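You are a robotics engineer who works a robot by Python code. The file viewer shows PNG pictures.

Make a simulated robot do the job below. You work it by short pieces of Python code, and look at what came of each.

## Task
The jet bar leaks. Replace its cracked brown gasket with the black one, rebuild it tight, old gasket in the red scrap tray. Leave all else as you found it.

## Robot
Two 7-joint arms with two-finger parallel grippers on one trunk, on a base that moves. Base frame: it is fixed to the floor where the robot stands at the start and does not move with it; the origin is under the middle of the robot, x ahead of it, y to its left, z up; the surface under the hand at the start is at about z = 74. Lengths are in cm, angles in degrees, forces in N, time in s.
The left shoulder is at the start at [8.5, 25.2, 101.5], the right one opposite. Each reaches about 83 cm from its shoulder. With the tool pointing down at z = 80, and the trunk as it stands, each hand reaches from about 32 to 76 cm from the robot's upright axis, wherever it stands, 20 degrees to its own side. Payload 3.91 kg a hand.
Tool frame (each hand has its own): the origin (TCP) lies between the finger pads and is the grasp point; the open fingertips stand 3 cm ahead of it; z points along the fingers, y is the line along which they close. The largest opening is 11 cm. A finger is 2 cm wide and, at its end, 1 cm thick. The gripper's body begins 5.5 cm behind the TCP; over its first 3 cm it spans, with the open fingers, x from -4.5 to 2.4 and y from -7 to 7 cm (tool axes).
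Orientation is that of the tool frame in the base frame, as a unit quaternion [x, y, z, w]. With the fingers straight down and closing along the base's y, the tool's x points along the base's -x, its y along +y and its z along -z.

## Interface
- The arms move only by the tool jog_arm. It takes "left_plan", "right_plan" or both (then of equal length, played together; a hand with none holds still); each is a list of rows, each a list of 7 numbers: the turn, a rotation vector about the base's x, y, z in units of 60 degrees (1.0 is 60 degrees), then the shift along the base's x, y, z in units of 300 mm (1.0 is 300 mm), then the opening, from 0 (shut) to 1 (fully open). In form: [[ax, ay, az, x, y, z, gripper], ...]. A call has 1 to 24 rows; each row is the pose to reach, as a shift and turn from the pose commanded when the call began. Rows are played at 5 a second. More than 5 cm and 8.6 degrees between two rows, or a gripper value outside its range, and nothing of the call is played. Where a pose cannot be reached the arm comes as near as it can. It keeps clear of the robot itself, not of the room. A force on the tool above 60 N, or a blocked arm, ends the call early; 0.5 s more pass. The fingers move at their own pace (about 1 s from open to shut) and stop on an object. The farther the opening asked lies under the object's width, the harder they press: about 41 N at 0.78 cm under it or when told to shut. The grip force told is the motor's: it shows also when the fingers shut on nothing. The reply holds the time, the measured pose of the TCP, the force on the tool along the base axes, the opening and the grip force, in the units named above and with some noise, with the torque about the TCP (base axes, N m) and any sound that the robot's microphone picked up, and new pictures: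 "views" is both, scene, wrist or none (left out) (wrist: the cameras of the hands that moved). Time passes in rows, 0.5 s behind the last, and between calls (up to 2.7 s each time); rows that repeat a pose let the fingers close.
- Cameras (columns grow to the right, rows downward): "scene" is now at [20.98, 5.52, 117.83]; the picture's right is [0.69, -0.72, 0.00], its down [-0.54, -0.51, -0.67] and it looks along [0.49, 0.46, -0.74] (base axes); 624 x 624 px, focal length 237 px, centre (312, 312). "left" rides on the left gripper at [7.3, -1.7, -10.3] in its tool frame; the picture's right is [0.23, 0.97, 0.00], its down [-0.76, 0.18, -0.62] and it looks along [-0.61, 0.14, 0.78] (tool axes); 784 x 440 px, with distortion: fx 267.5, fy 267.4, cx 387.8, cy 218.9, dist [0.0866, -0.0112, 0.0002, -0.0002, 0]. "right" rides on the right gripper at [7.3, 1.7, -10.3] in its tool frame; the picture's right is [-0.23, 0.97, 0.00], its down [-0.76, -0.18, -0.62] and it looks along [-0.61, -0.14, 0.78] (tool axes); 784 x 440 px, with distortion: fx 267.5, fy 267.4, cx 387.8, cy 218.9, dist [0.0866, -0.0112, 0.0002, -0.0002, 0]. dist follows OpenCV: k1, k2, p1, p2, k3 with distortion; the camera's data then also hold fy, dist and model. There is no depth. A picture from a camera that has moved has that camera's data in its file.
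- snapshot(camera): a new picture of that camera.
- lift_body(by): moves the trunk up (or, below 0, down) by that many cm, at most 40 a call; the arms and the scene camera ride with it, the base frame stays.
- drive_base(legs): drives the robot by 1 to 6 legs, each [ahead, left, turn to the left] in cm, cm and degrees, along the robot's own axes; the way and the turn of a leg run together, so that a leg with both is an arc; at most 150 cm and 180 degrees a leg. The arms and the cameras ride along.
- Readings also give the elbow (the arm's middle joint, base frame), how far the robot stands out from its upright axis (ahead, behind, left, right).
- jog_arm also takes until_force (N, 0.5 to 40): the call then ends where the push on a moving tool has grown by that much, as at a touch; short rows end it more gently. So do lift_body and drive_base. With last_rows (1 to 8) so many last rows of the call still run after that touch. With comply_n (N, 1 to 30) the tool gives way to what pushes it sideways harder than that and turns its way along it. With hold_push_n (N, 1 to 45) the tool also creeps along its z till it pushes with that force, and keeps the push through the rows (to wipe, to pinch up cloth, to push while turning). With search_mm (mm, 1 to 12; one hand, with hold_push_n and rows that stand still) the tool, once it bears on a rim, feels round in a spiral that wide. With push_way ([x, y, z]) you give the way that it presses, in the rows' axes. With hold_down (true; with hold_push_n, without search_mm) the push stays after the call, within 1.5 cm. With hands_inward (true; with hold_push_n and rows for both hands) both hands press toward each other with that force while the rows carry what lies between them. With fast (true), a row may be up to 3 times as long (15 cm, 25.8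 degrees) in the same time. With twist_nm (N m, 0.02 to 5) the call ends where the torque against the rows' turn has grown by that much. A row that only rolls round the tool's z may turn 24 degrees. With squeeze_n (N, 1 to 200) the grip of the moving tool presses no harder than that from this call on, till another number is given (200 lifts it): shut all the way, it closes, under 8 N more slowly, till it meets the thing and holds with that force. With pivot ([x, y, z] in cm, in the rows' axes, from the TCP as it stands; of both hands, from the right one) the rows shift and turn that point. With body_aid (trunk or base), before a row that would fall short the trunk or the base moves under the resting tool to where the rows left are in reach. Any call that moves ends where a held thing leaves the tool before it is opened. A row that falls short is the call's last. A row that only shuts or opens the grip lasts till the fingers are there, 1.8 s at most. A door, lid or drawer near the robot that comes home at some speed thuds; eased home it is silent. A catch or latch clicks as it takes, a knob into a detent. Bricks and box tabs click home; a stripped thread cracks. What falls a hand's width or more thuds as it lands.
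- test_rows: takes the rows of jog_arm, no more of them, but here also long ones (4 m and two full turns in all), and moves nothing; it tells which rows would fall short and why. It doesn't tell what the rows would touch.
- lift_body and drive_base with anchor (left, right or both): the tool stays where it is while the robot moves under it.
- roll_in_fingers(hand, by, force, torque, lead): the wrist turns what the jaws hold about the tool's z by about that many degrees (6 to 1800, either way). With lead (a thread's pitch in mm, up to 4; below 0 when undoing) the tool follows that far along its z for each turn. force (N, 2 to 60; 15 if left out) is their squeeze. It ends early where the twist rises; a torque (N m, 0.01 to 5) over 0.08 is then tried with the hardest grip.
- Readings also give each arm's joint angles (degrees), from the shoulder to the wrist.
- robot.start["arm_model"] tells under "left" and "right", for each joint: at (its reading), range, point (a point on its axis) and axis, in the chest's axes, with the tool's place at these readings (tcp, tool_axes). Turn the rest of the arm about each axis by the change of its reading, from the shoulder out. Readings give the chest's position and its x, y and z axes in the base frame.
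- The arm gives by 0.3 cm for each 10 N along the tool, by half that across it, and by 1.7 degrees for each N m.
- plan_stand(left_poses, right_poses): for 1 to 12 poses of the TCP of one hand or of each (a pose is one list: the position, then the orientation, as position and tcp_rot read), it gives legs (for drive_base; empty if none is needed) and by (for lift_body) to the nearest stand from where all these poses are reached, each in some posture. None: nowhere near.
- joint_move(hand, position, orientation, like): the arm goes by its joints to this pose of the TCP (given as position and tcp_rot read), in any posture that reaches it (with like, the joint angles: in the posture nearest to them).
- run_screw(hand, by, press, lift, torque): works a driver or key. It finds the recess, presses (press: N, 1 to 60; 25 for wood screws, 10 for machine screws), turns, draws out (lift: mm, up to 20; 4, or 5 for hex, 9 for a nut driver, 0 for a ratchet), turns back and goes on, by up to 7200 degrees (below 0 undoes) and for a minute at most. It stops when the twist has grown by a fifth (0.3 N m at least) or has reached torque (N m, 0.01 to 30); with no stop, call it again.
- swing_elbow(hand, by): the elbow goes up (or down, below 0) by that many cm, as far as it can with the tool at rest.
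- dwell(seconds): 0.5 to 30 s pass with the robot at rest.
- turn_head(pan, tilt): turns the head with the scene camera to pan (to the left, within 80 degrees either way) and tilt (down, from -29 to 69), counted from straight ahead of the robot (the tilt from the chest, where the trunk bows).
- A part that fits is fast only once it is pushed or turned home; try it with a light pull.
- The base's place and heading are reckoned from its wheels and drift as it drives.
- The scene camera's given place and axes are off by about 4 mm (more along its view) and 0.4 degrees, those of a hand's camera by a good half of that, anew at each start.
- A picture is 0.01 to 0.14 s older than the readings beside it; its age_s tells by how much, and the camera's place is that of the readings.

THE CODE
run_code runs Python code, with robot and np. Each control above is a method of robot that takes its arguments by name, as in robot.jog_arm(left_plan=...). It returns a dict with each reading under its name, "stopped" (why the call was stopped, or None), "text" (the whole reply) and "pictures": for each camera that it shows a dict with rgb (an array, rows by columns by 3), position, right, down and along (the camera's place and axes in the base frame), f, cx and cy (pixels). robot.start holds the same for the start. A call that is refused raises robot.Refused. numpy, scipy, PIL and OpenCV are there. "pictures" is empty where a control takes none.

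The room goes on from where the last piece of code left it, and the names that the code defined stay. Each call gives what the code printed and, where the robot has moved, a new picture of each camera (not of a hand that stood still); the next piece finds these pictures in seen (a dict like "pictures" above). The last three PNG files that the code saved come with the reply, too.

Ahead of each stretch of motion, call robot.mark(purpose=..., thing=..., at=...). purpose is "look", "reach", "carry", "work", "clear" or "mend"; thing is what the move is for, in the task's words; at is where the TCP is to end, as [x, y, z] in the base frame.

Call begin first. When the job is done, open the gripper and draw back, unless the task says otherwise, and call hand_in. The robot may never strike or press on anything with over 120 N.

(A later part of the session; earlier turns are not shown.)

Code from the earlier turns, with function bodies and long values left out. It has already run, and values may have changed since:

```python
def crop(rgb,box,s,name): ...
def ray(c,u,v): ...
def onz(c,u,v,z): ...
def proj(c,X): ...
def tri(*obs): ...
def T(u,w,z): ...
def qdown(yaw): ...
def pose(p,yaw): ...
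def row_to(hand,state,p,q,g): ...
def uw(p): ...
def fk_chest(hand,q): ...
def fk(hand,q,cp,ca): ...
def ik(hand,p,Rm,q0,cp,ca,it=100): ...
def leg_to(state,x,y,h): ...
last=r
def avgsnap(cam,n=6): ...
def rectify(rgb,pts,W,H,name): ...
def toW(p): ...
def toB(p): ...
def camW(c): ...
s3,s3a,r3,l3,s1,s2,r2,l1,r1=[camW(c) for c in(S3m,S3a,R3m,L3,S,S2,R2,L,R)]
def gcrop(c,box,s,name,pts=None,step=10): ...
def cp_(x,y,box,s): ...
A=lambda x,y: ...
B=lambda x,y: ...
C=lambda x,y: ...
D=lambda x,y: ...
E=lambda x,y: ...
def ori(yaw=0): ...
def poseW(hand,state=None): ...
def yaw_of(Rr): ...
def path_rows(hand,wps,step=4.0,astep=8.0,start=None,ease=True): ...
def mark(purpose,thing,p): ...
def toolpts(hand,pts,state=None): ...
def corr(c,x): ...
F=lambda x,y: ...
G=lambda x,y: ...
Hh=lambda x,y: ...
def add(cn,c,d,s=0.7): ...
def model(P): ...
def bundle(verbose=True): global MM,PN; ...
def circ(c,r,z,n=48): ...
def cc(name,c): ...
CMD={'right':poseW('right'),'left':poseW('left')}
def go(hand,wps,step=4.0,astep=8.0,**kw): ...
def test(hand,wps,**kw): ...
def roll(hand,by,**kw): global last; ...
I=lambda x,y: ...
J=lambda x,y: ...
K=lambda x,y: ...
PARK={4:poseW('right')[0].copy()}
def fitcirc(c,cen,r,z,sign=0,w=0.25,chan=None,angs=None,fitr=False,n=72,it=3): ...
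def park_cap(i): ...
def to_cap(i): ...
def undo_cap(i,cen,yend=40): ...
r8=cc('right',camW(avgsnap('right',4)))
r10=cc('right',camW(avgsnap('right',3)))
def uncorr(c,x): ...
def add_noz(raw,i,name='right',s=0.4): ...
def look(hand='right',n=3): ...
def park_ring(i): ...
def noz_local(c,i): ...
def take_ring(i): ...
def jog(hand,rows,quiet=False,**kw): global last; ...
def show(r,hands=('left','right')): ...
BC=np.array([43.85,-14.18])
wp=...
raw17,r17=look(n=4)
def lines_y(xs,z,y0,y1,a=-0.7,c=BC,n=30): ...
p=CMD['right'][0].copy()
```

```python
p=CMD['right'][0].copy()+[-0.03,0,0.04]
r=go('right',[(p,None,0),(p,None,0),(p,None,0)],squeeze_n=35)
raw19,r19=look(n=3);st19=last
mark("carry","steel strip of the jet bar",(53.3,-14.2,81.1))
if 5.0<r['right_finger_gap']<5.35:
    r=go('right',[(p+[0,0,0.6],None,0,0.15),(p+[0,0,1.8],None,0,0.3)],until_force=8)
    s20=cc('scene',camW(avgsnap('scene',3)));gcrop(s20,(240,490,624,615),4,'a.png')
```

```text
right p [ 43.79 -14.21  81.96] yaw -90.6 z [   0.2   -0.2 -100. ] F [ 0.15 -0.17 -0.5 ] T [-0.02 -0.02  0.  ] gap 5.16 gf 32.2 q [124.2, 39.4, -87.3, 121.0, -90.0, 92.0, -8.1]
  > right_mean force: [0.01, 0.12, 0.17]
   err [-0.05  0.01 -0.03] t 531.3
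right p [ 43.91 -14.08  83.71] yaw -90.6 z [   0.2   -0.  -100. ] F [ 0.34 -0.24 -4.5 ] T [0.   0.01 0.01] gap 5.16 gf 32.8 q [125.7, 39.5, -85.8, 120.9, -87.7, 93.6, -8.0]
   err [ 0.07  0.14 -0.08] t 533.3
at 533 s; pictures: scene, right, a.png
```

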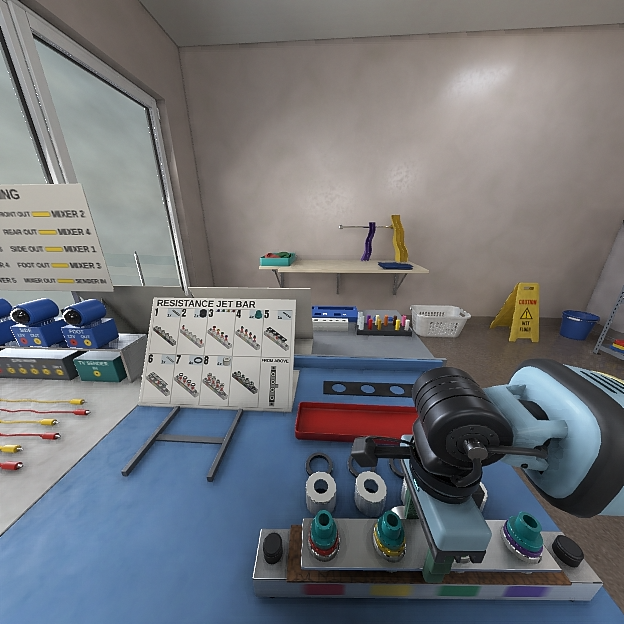

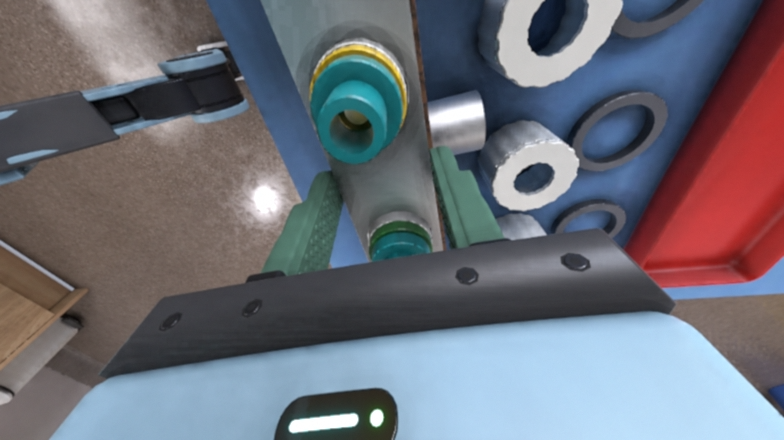

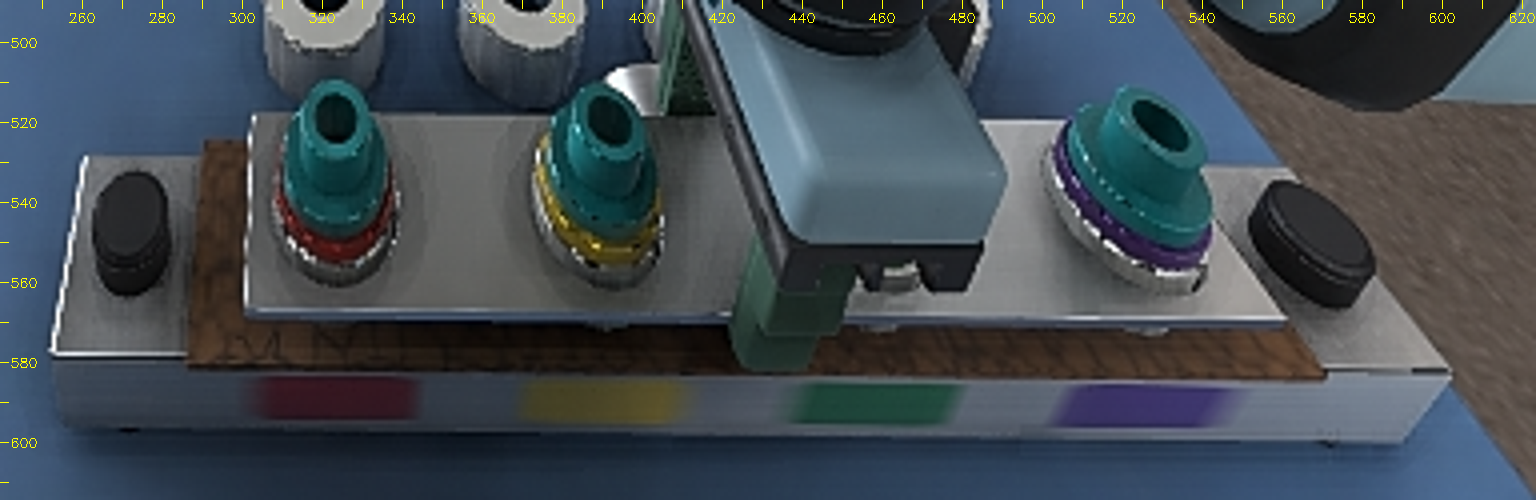

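```python
p=CMD['right'][0].copy()
r=go('right',[(p+[0,0,2.6],None,0,0.4),(p+[0,0,6.0],None,0,1.2)],until_force=5)
raw21,r21=look(n=4);st21=last
def cyl_x(yc,zc,rr,xs):
    t=np.linspace(0,2*np.pi,36,endpoint=False);return np.vstack([np.c_[np.full(36,x),yc+rr*np.cos(t),zc+rr*np.sin(t)] for x in xs])
pp=cyl_x(-14.2,76.45,1.35,(46.5,49.5))
gcrop(r17,(400,60,520,190),6,'a.png',pp)
gcrop(r8,(130,90,260,200),6,'b.png',pp+[-.15,.12,0])
gcrop(r21,(280,0,560,270),4,'c.png',np.vstack([circ(PARK[i],2.55,78.1) for i in PARK]+[pp]))
```

```text
right p [ 43.73 -14.16  89.82] yaw -90.6 z [   0.2   -0.  -100. ] F [ 0.08 -0.89 -3.7 ] T [-0.02  0.01 -0.01] gap 5.16 gf 32.8 q [131.0, 38.6, -80.7, 118.9, -80.0, 98.9, -8.2]
   err [-0.11  0.06  0.03] t 536.4
at 536 s; pictures: scene, right, a.png, b.png, c.png
```

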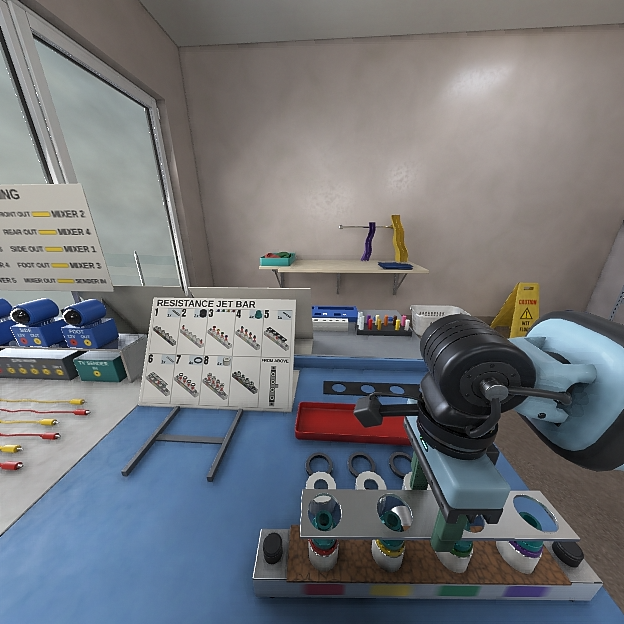

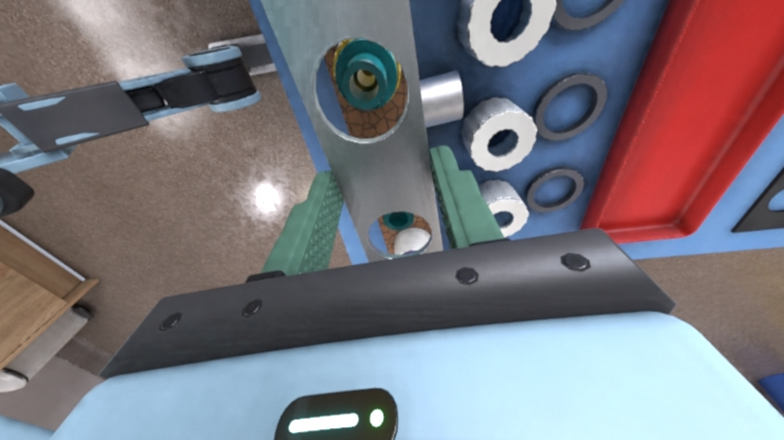

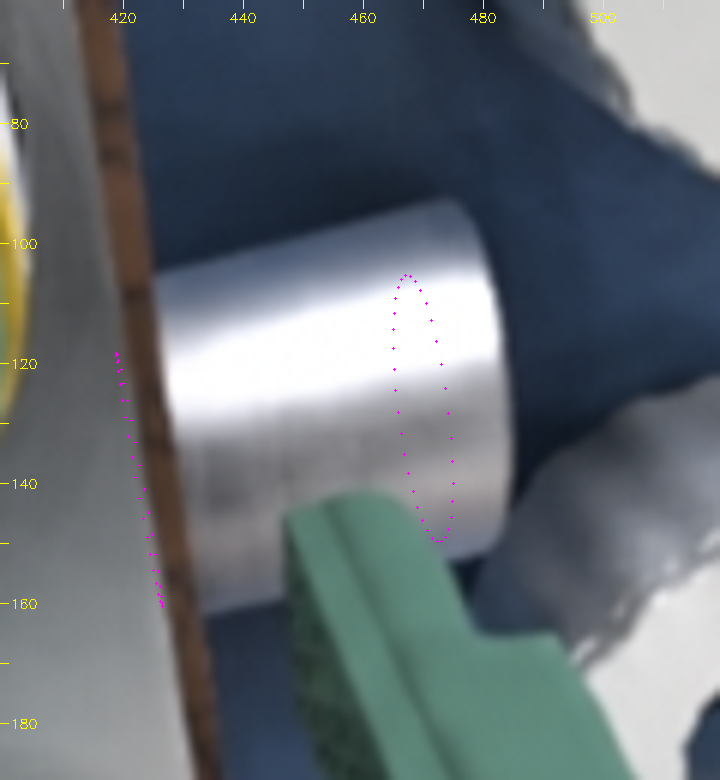

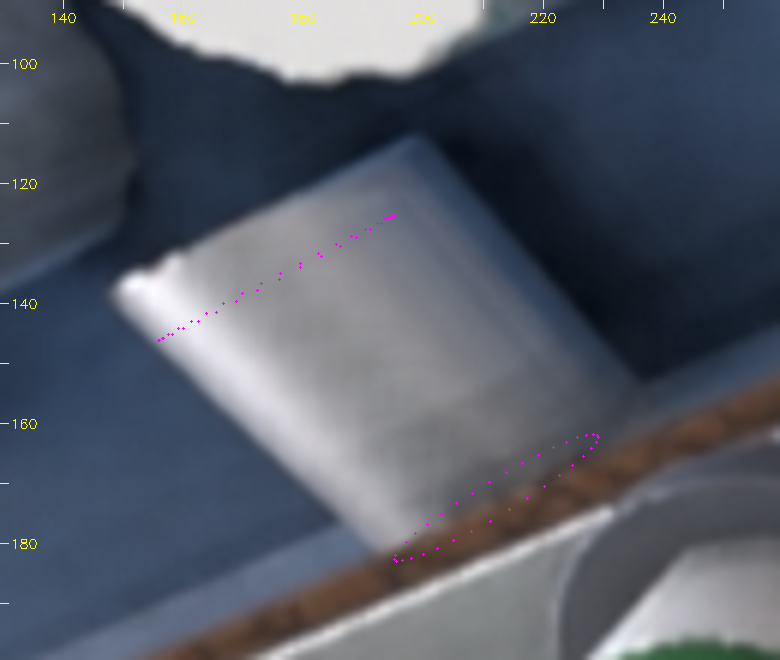

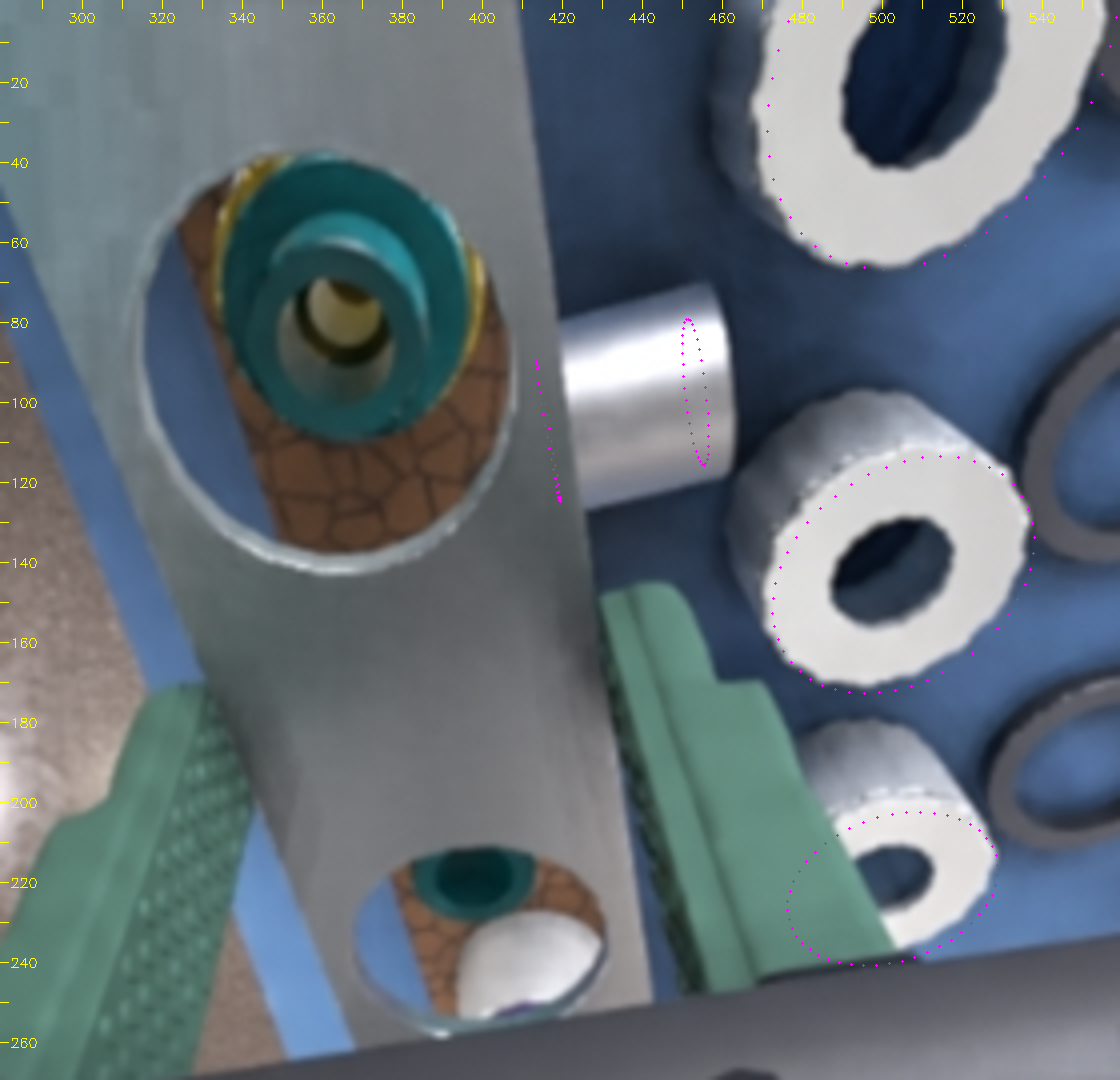

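```python
SP=np.array([53.1,-5.65])
mark("carry","steel strip of the jet bar",(*SP,81.1))
r=go('right',[((46.5,-12,90.3),ori(-90.4),0,2),((51,-7.5,89.8),ori(-90),0,2.5),((*SP,87),None,0,2.2),((*SP,82.1),None,0,1.7)],quiet=True)
r=go('right',[((*SP,80.4),None,0,0.15)],until_force=5)
SPARK=poseW('right');SPCMD=CMD['right']
```

```text
STOPPED stopped in row 11 (right hand): the force on the tool changed by as much as was asked; the commanded pose now lies on the row's line, as far along as the tool got
right p [53.12 -5.55 80.93] yaw -90.0 z [  -0.2    0.  -100. ] F [-0.    0.54 -2.3 ] T [-0.01  0.   -0.05] gap 5.16 gf 32.8 q [123.0, 20.1, -88.0, 92.6, -92.2, 91.2, -17.6]
   err [0.02 0.1  0.  ] t 541.6
at 542 s; pictures: scene, right
```

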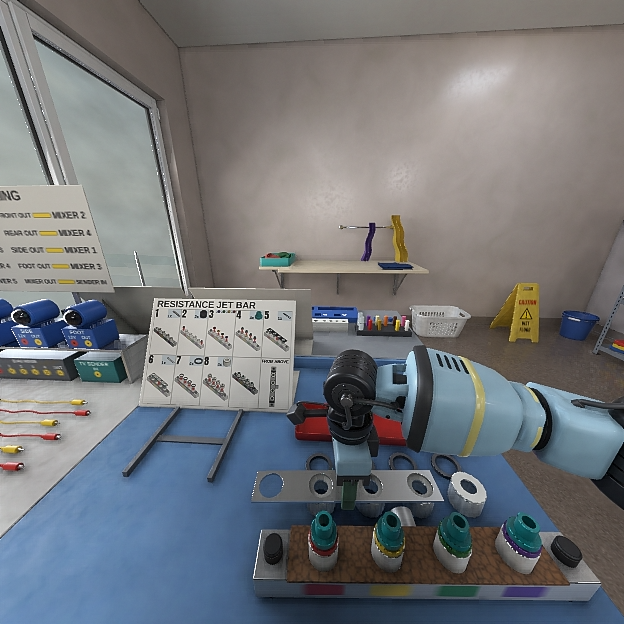

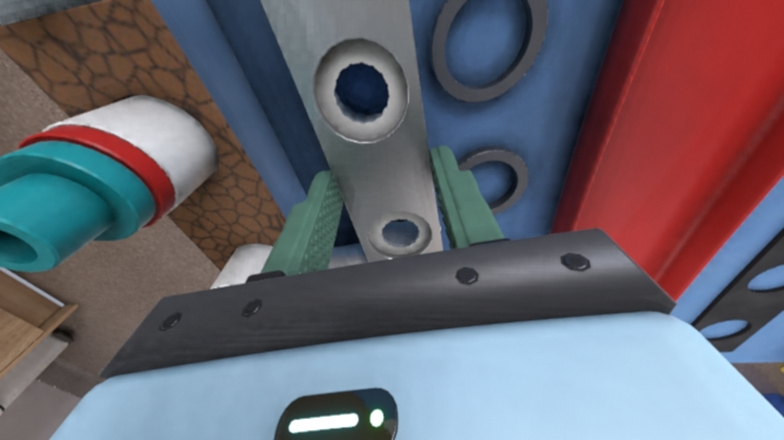

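```python
p=CMD['right'][0]
mark("reach","cracked brown gasket",(*BC,81.45))
r=go('right',[(p,None,5.8),(p,None,6.6),(p+[0,0,1.5],None,6.8),(p+[0,0,5],None,7),((50.5,-8,89.6),None,7),((45,-13.3,89.8),ori(-90.6),7),((*BC,87.5),None,7),((*BC,82.6),None,7,1.7),((*BC,81.4),None,6.8,0.6)])
raw22,r22=look(n=3);st22=last
gcrop(r22,(270,0,520,280),4,'a.png',np.vstack([lines_y((-2.9,2.9),78.95,-10,10)]))
```

```text
right p [ 43.91 -14.16  81.31] yaw -90.9 z [  -0.1    0.4 -100. ] F [0.41 0.48 1.  ] T [ 0.02 -0.02 -0.02] gap 6.74 gf 0.0 q [121.3, 39.4, -85.8, 120.8, -91.8, 92.8, -8.0]
   err [ 0.06  0.02 -0.09] t 545.4
at 545 s; pictures: scene, right, a.png
```

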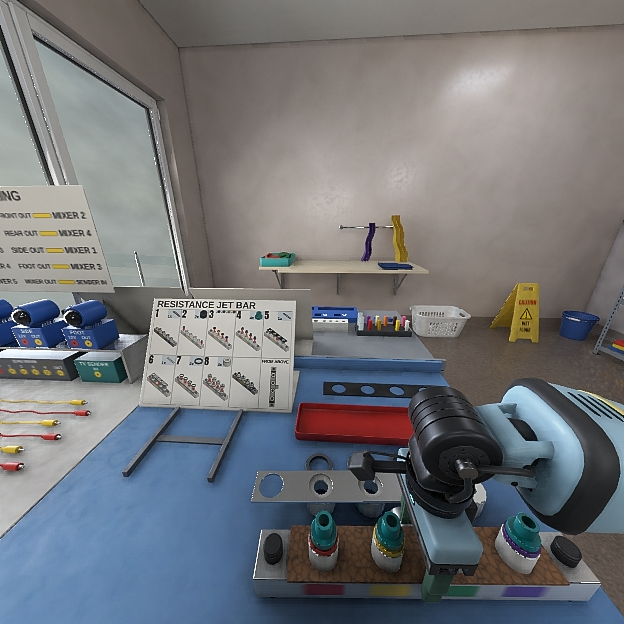

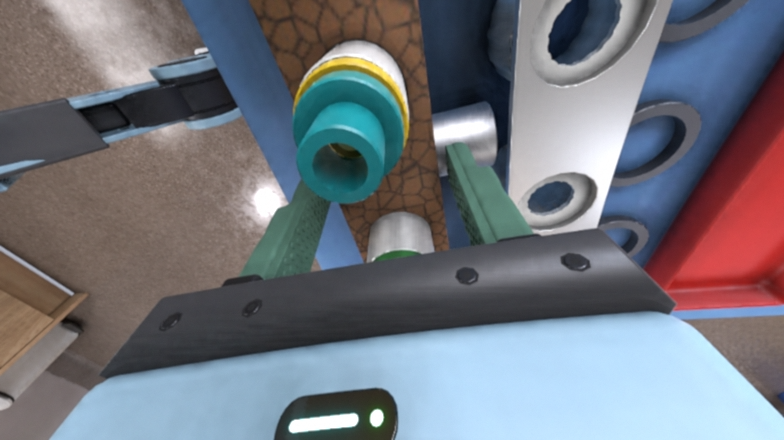

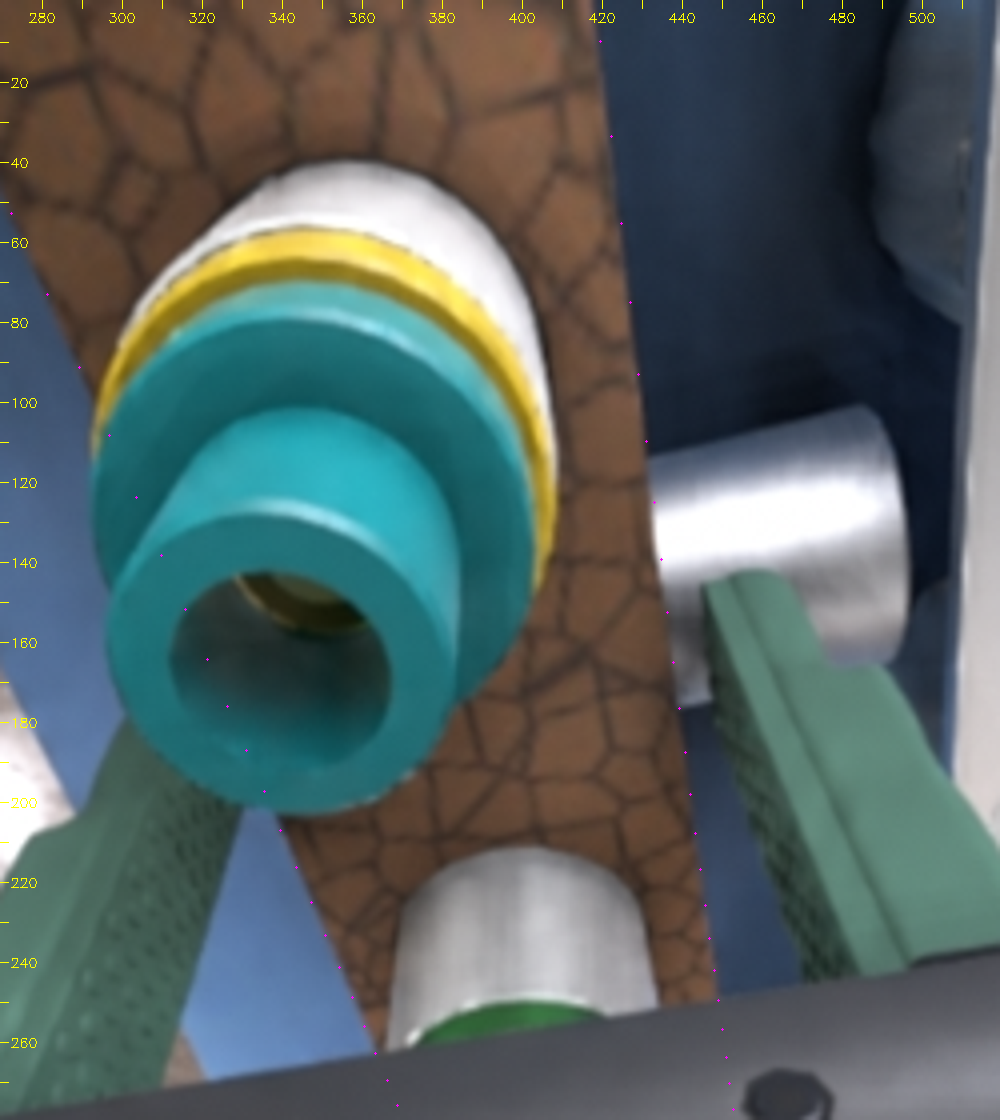

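```python
p=CMD['right'][0].copy()+[0,0,0.1]
r=go('right',[(p,None,6.2),(p,None,0),(p,None,0),(p,None,0)],squeeze_n=20)
raw23,r23=look(n=3);st23=last
mark("carry","cracked brown gasket",(69.8,-15.7,77.6))
if 5.6<r['right_finger_gap']<6.0:
    r=go('right',[(p+[0,0,0.6],None,0,0.15),(p+[0,0,1.8],None,0,0.3)],until_force=5)
    s24=cc('scene',camW(avgsnap('scene',3)));gcrop(s24,(240,490,624,615),4,'a.png')
```

```text
right p [ 43.78 -14.29  81.55] yaw -90.9 z [  -0.4    0.3 -100. ] F [0.11 0.28 0.1 ] T [0.   0.01 0.02] gap 5.81 gf 18.8 q [121.4, 39.4, -85.7, 120.8, -91.5, 93.0, -8.0]
  > right_mean force: [0.04, -0.34, 0.14]
   err [-0.07 -0.11  0.05] t 546.7
right p [ 43.86 -14.13  83.34] yaw -90.9 z [  -0.4    0.3 -100. ] F [ 0.3  -0.33 -0.8 ] T [ 0.01 -0.04 -0.01] gap 5.81 gf 18.2 q [123.0, 39.2, -84.2, 120.6, -89.2, 94.5, -7.9]
   err [0.01 0.05 0.04] t 548.6
at 549 s; pictures: scene, right, a.png
```

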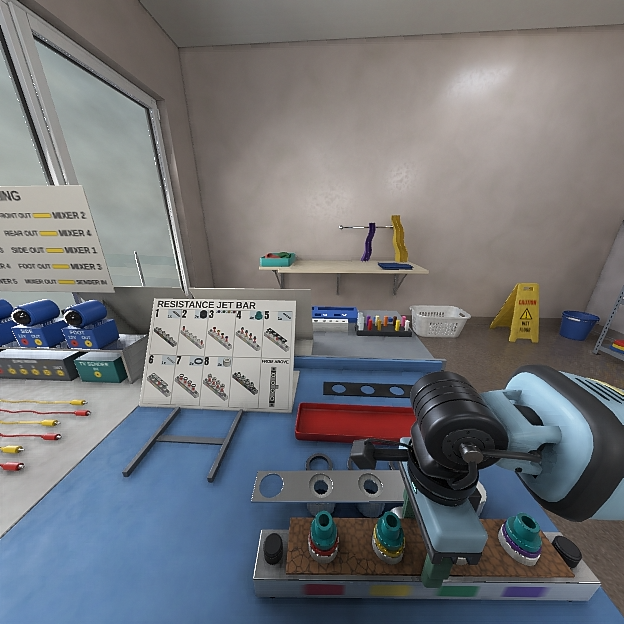

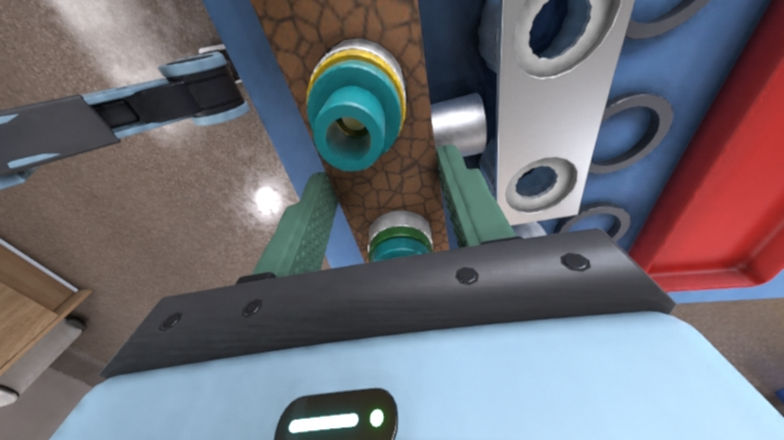

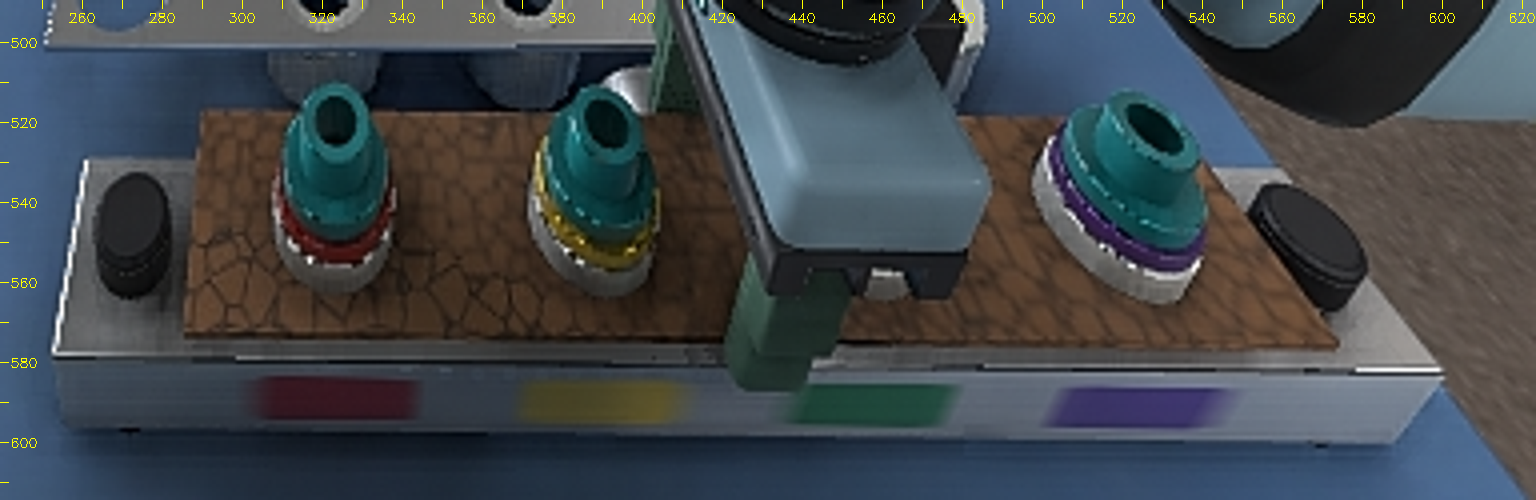

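```python
p=CMD['right'][0].copy()
r=go('right',[(p+[0,0,2.6],None,0,0.4),(p+[0,0,6.6],None,0,1.3)],until_force=4)
raw25,r25=look(n=4);st25=last
s3c=cc('scene',s3);r3c=cc('right',r3)
for z in(76.2,76.5):
    print(z,[onz(s3c,*D(*q),z) for q in[(72,452),(1300,520),(1152,291),(105,245)]],[onz(r3c,*E(*q),z) for q in[(1247,88),(1260,333),(50,255)]])
def rect(c,a,hw,hl,z,n=25):
    a=np.radians(a);P_=[(-hw,t) for t in np.linspace(-hl,hl,n)]+[(hw,t) for t in np.linspace(-hl,hl,n)]+[(t,s*hl) for t in np.linspace(-hw,hw,7) for s in(-1,1)]
    return np.array([[c[0]+x*np.cos(a)-y*np.sin(a),c[1]+x*np.sin(a)+y*np.cos(a),z] for x,y in P_])
TR=np.vstack([rect((69.6,-15.6),-4,4.9,19.5,76.4),rect((83.0,-20.6),-3.4,2.9,17.5,74.3)])
gcrop(r25,(520,0,784,300),4,'a.png',TR)
gcrop(r3c,(180,155,450,285),5,'b.png',TR)
gcrop(s3c,(285,370,485,460),7,'c.png',TR)
```

```text
right p [ 43.81 -14.06  89.76] yaw -90.9 z [  -0.4    0.3 -100. ] F [-0.43 -0.26 -0.5 ] T [-0.01  0.02  0.  ] gap 5.81 gf 18.7 q [129.9, 38.4, -79.9, 118.8, -80.4, 99.4, -7.7]
   err [-0.04  0.12 -0.14] t 552.0
76.2 [array([66.07,  4.12, 76.2 ]), array([ 63.34, -34.58,  76.2 ]), array([ 73.02, -35.19,  76.2 ]), array([75.58,  3.49, 76.2 ])] [array([65.91,  4.28, 76.2 ]), array([75.61,  3.44, 76.2 ]), array([ 63.45, -34.65,  76.2 ])]
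76.5 [array([65.8 ,  4.09, 76.5 ]), array([ 63.08, -34.35,  76.5 ]), array([ 72.7 , -34.96,  76.5 ]), array([75.24,  3.47, 76.5 ])] [array([65.74,  4.27, 76.5 ]), array([75.36,  3.43, 76.5 ]), array([ 63.3 , -34.34,  76.5 ])]
at 552 s; pictures: scene, right, a.png, b.png, c.png
```

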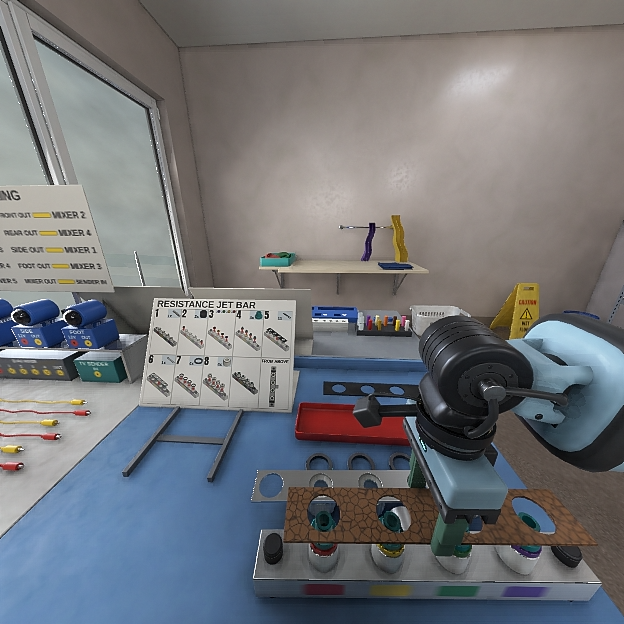

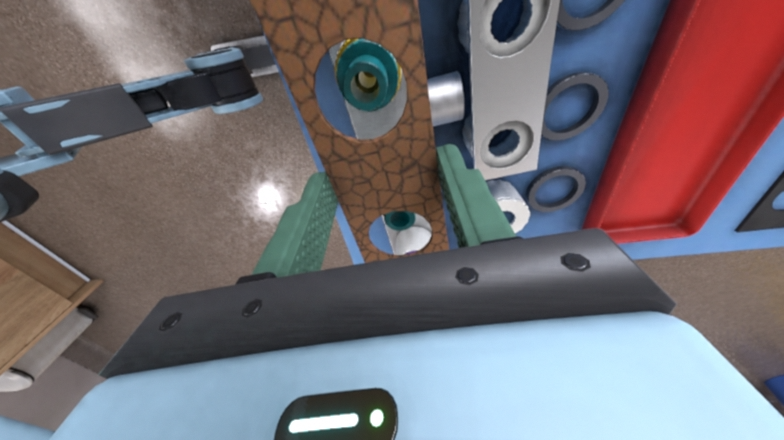

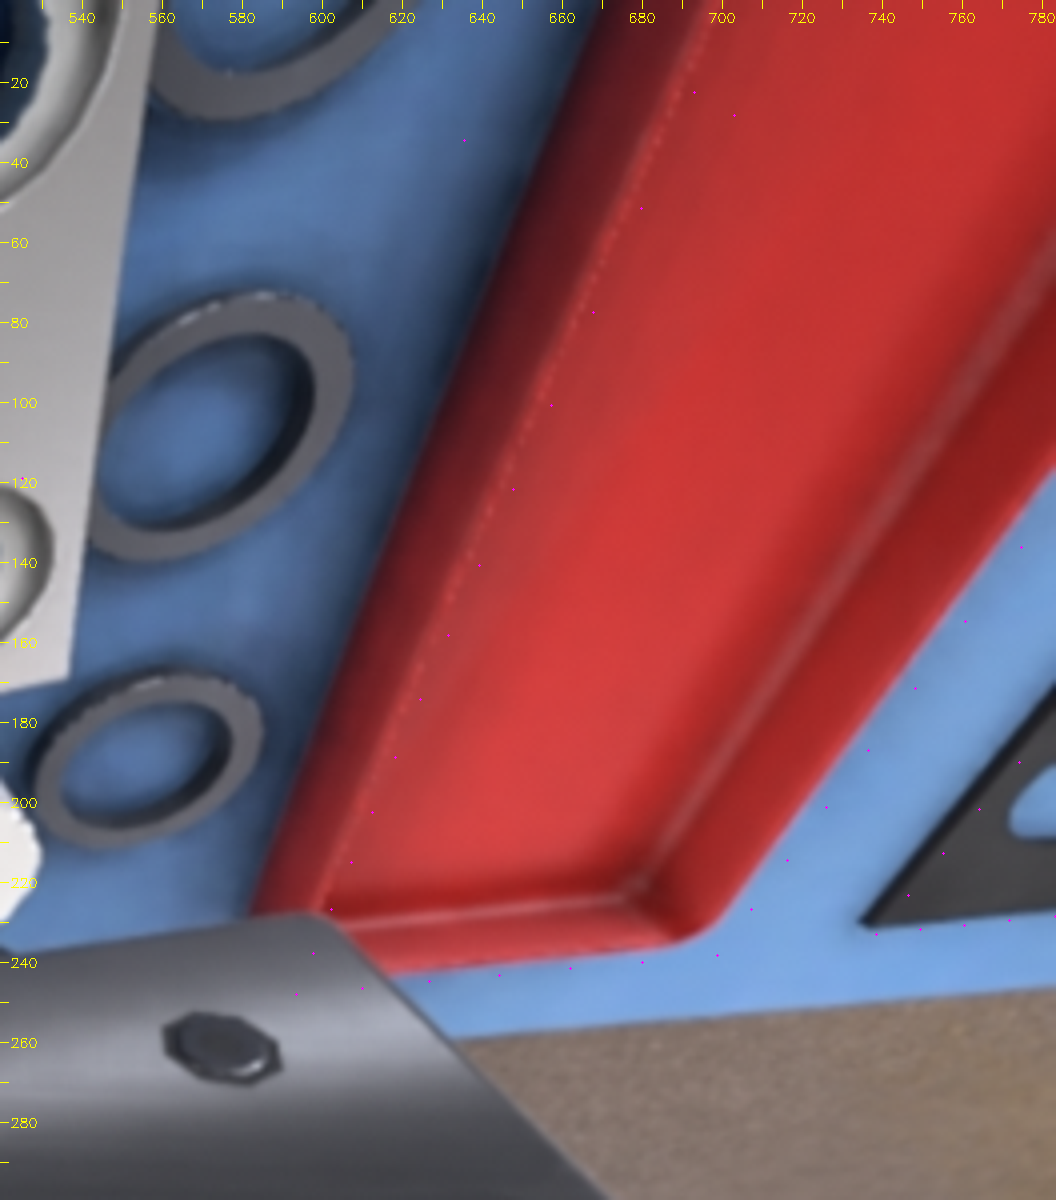

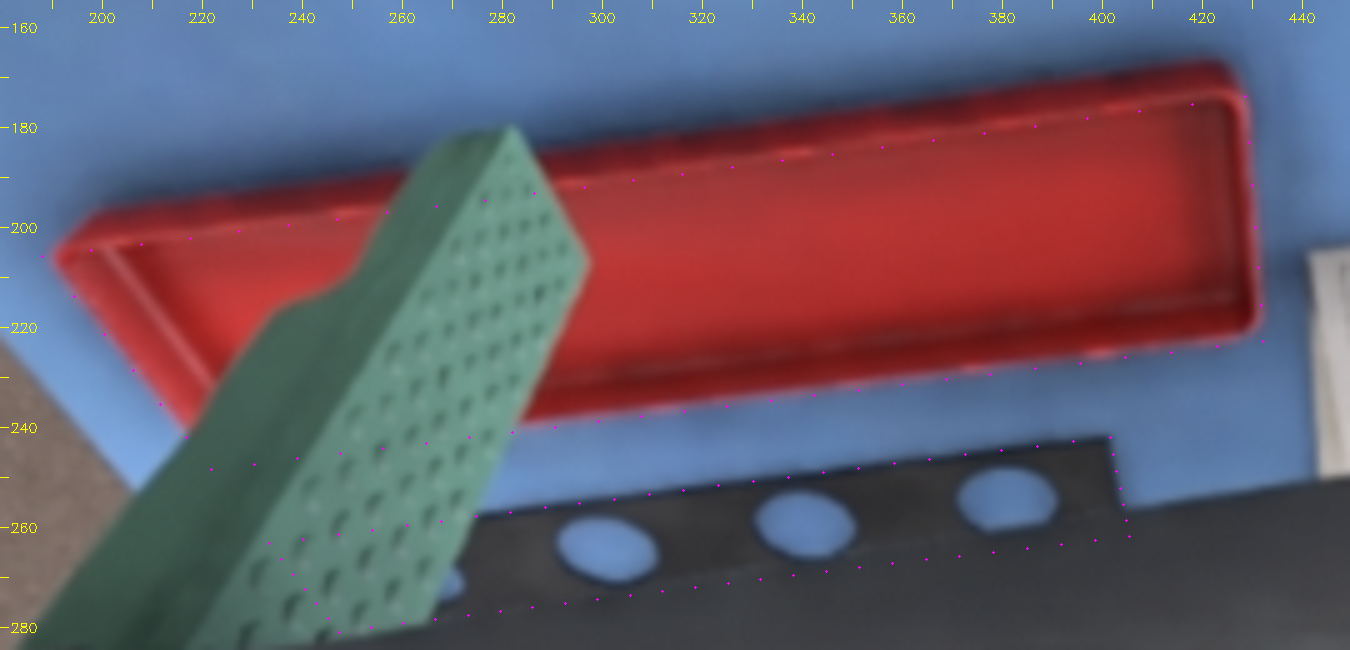

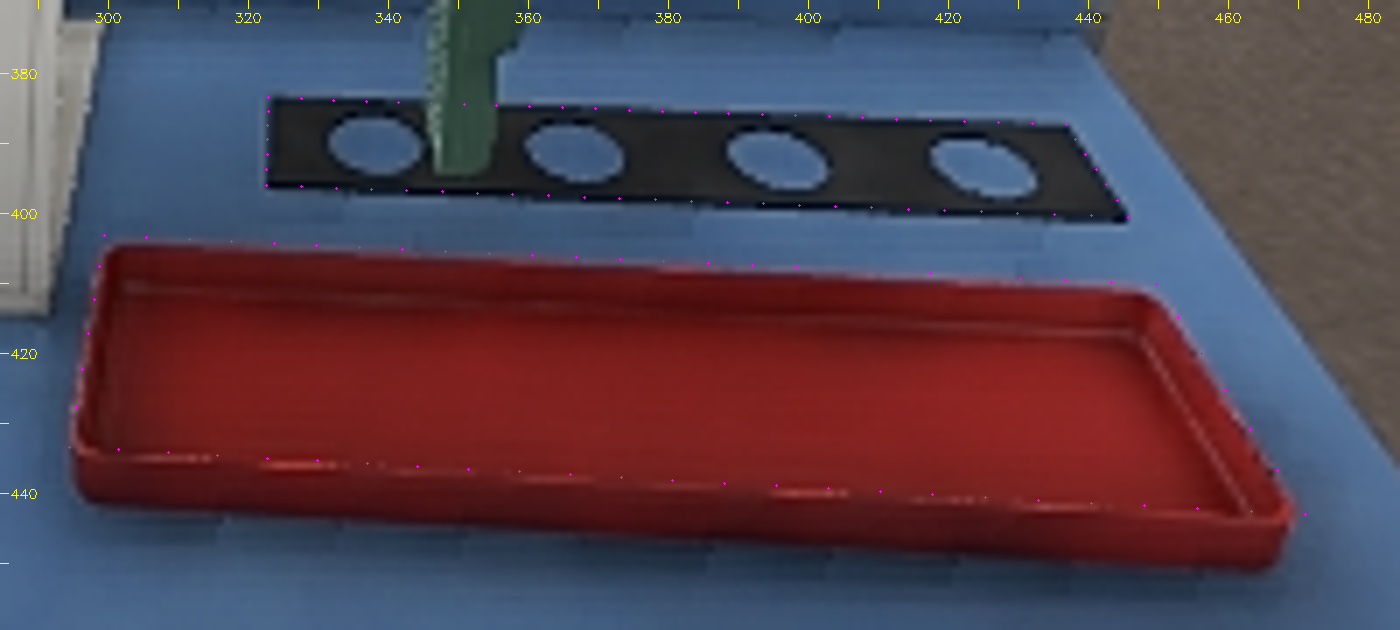

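```python
print('foot',onz(r25,212,46,3),onz(r25,270,52,3))
print('ankle',tri((r25,232,70),(r22,218,100))) 
for uv in[(125,100),(20,105),(10,195)]:
    print(uv,[onz(r25,*uv,z) for z in(20,40,60,75,85)])
gcrop(r25,(0,0,300,330),3.5,'a.png')
gcrop(r22,(0,0,300,330),3.5,'b.png')
gcrop(r10,(250,200,560,300),4,'c.png')
```

```text
foot [-8.12 -5.44  3.  ] [  7.61 -10.26   3.  ]
ankle (array([26.48, -9.82, 62.35]), [1.16, 1.16])
(125, 100) [array([-28.79, -11.72,  20.  ]), array([-10.11, -10.53,  40.  ]), array([ 8.57, -9.35, 60.  ]), array([22.58, -8.46, 75.  ]), array([31.93, -7.87, 85.  ])]
(20, 105) [array([-55.47,  -7.52,  20.  ]), array([-30.12,  -7.39,  40.  ]), array([-4.76, -7.25, 60.  ]), array([14.26, -7.15, 75.  ]), array([26.93, -7.08, 85.  ])]
(10, 195) [array([-87.29, -29.15,  20.  ]), array([-53.98, -23.61,  40.  ]), array([-20.66, -18.06,  60.  ]), array([  4.33, -13.9 ,  75.  ]), array([ 20.98, -11.13,  85.  ])]
at 552 s; pictures: a.png, b.png, c.png
```

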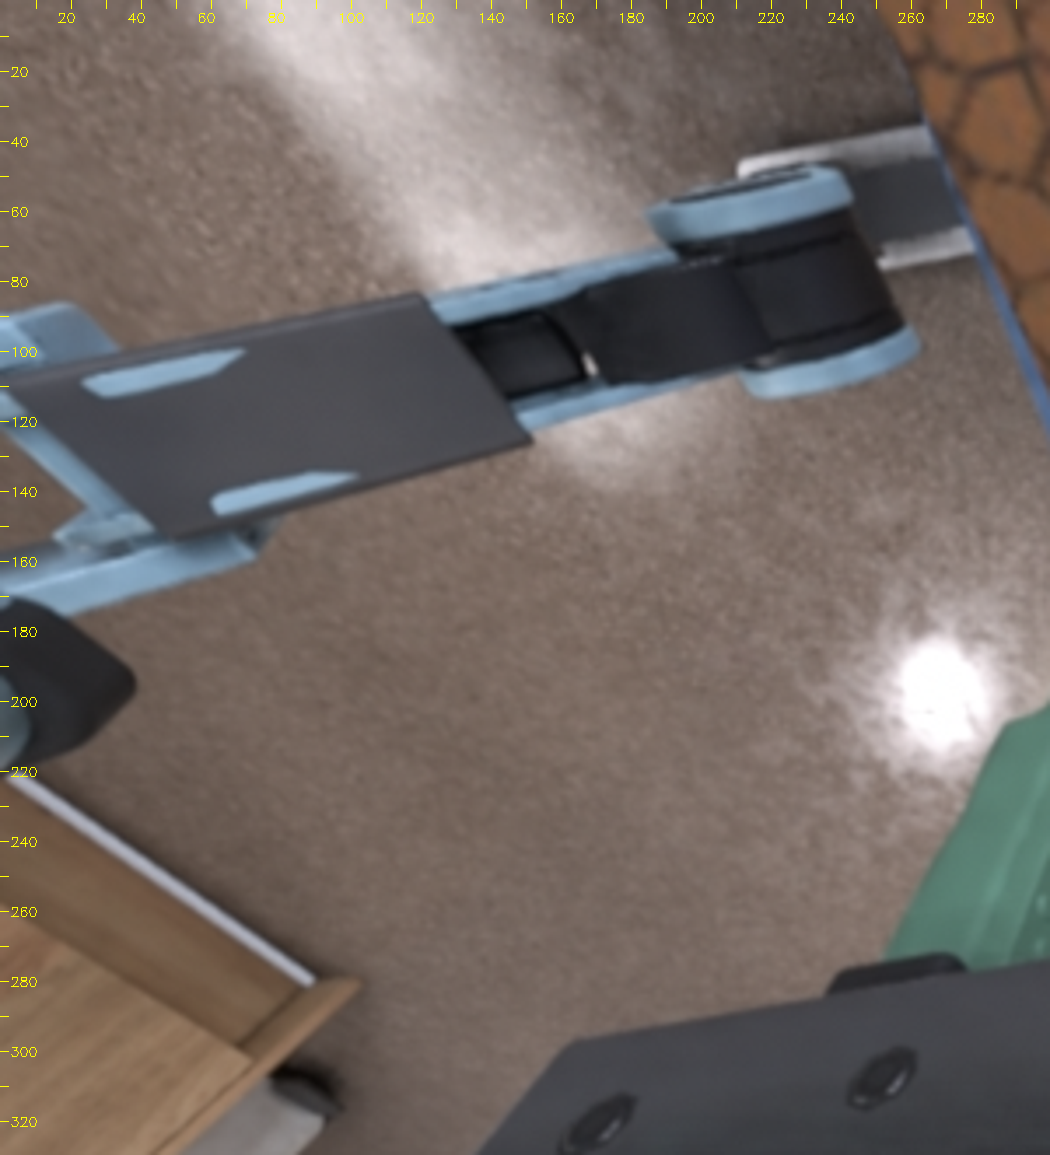

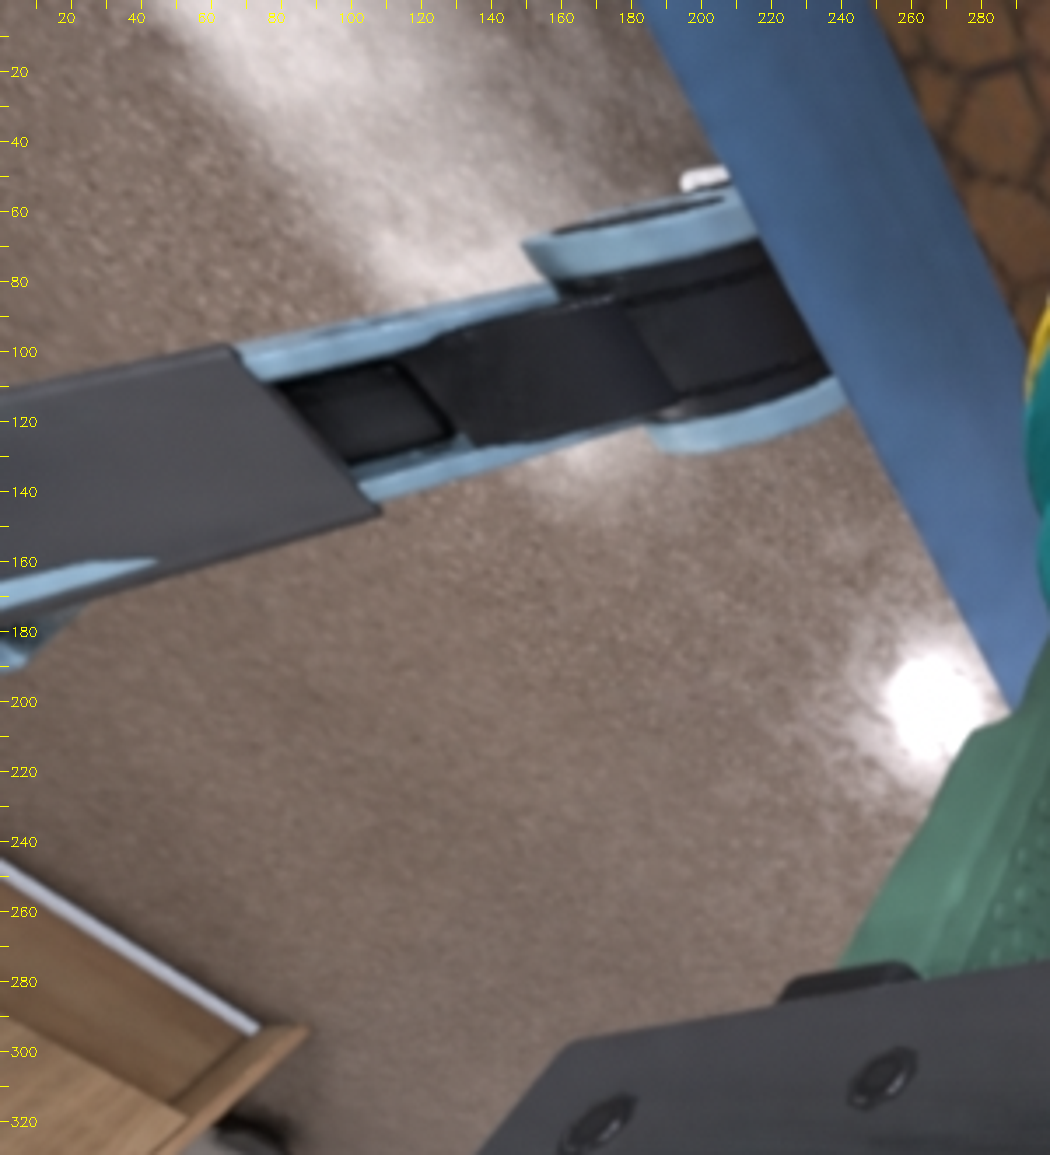

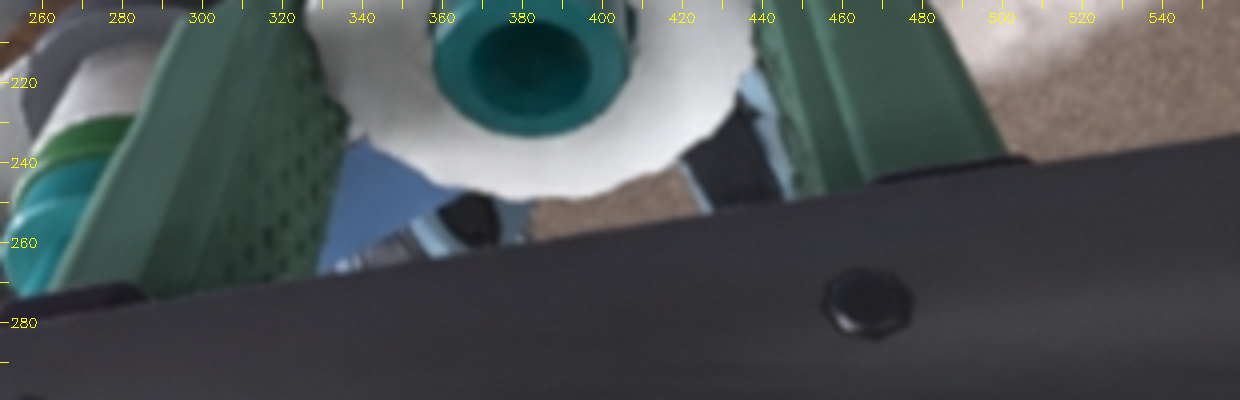

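```python
Q=lambda x,y:cp_(x,y,(0,0),3.5)
for a,b in[((418,294),(228,346)),((532,441),(381,513)),((647,213),(523,241)),((745,385),(650,437)),((740,165),(682,178))]:
    print(tri((r25,*Q(*a)),(r22,*Q(*b))))
print(onz(r25,*Q(915,345),38),onz(r25,*Q(915,345),45))
for x in(72,73,74):
    print(x,robot.test_rows(right_plan=path_rows('right',[((58,-15.3,88),ori(-94),0),((58,-15.3,77.5),ori(-94),0),((x,-20.6,84),ori(-93.4),0),((x,-20.6,77),ori(-93.4),0)],step=50,astep=100,start=CMD['right']))['text'])
```

```text
(array([ 3.23, -7.78, 53.06]), [0.14, 0.14])
(array([  3.27, -13.99,  53.52]), [0.13, 0.13])
(array([ 8.87, -7.01, 44.2 ]), [0.07, 0.07])
(array([  8.85, -14.93,  45.26]), [0.1, 0.1])
(array([-9.26, -5.67,  1.68]), [0.17, 0.17])
[ 15.24 -15.98  38.  ] [ 18.7  -14.97  45.  ]
72 every row is in reach
73 right hand would fall short: row 4 (row 4: the arm is stretched; short by 5.8 cm and 0.0 degrees; the last pose is in reach with the trunk moved by -5.0 cm; with body_aid the robot looks for a place from which the rows are in reach)
74 right hand would fall short: row 3, 4 (row 3: the arm is stretched; short by 1.4 cm and 0.0 degrees; the last pose is in reach with the trunk moved by -5.0 cm; with body_aid the robot looks for a place from which the rows are in reach)
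at 552 s; pictures: scene
```

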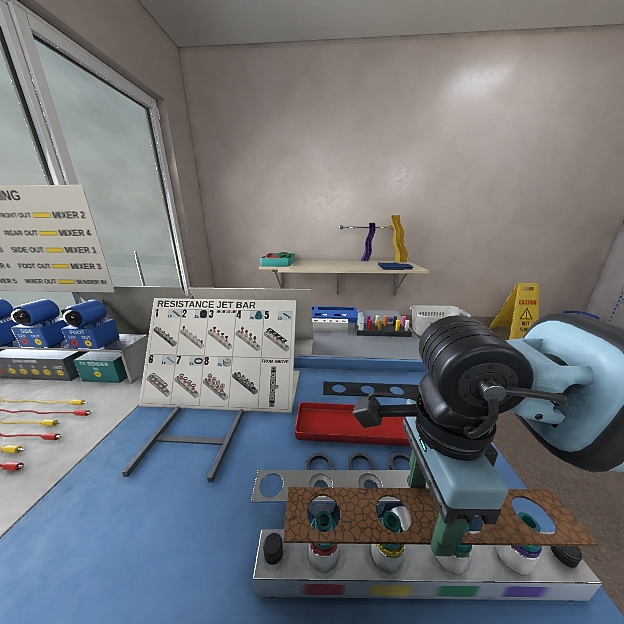

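```python
def drive(leg):
    global last
    before={h:poseW(h) for h in CMD}
    r=robot.drive_base(legs=[leg]);last=r
    for h in CMD:
        p,Rr=poseW(h);CMD[h]=(CMD[h][0]+p-before[h][0],Rr*before[h][1].inv()*CMD[h][1])
    show(r,('right',));print(r['robot x, y, heading'],toW([*r['robot x, y, heading'][:2],0]));return r
mark("carry","cracked brown gasket",(69.3,-15.3,77.6))
r=drive([13.5,0,0])
if not r['stopped']:
    r=go('right',[((64,-14.9,88.5),ori(-92.5),0,3),((68.5,-15.3,85.5),ori(-94),0,3),((69.3,-15.3,81.5),None,0,2)])
    print(toW(r['right_elbow']))
    raw26,r26=look(n=3);st26=last
    TR=np.vstack([rect((69.3,-15.3),-4,4.85,19.4,76.4,60),rect((83.0,-20.6),-3.4,2.9,17.5,74.3,60)])
    gcrop(r26,(200,0,784,330),2.5,'a.png',TR)
    s26=cc('scene',camW(avgsnap('scene',3)));gcrop(s26,(270,380,560,560),5,'b.png',TR)
```

```text
right p [ 57.03 -14.23  89.8 ] yaw -91.0 z [   0.1    0.4 -100. ] F [-0.52 -0.76 -0.6 ] T [ 0.03 -0.02  0.02] gap 5.81 gf 18.6 q [130.0, 38.4, -79.9, 119.0, -80.6, 99.3, -7.6]
[57.51, 66.45, -68.7] [13.52 -0.28  0.  ]
right p [ 69.3  -15.23  81.27] yaw -94.2 z [  -0.2    0.2 -100. ] F [-0.26 -0.11 -0.1 ] T [0.03 0.04 0.01] gap 5.81 gf 18.9 q [122.1, 32.0, -86.0, 92.6, -92.4, 92.4, -25.6]
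   err [-0.    0.07 -0.23] t 555.7
[ 51.65 -40.49  99.15]
at 556 s; pictures: scene, right, left, a.png, b.png
```

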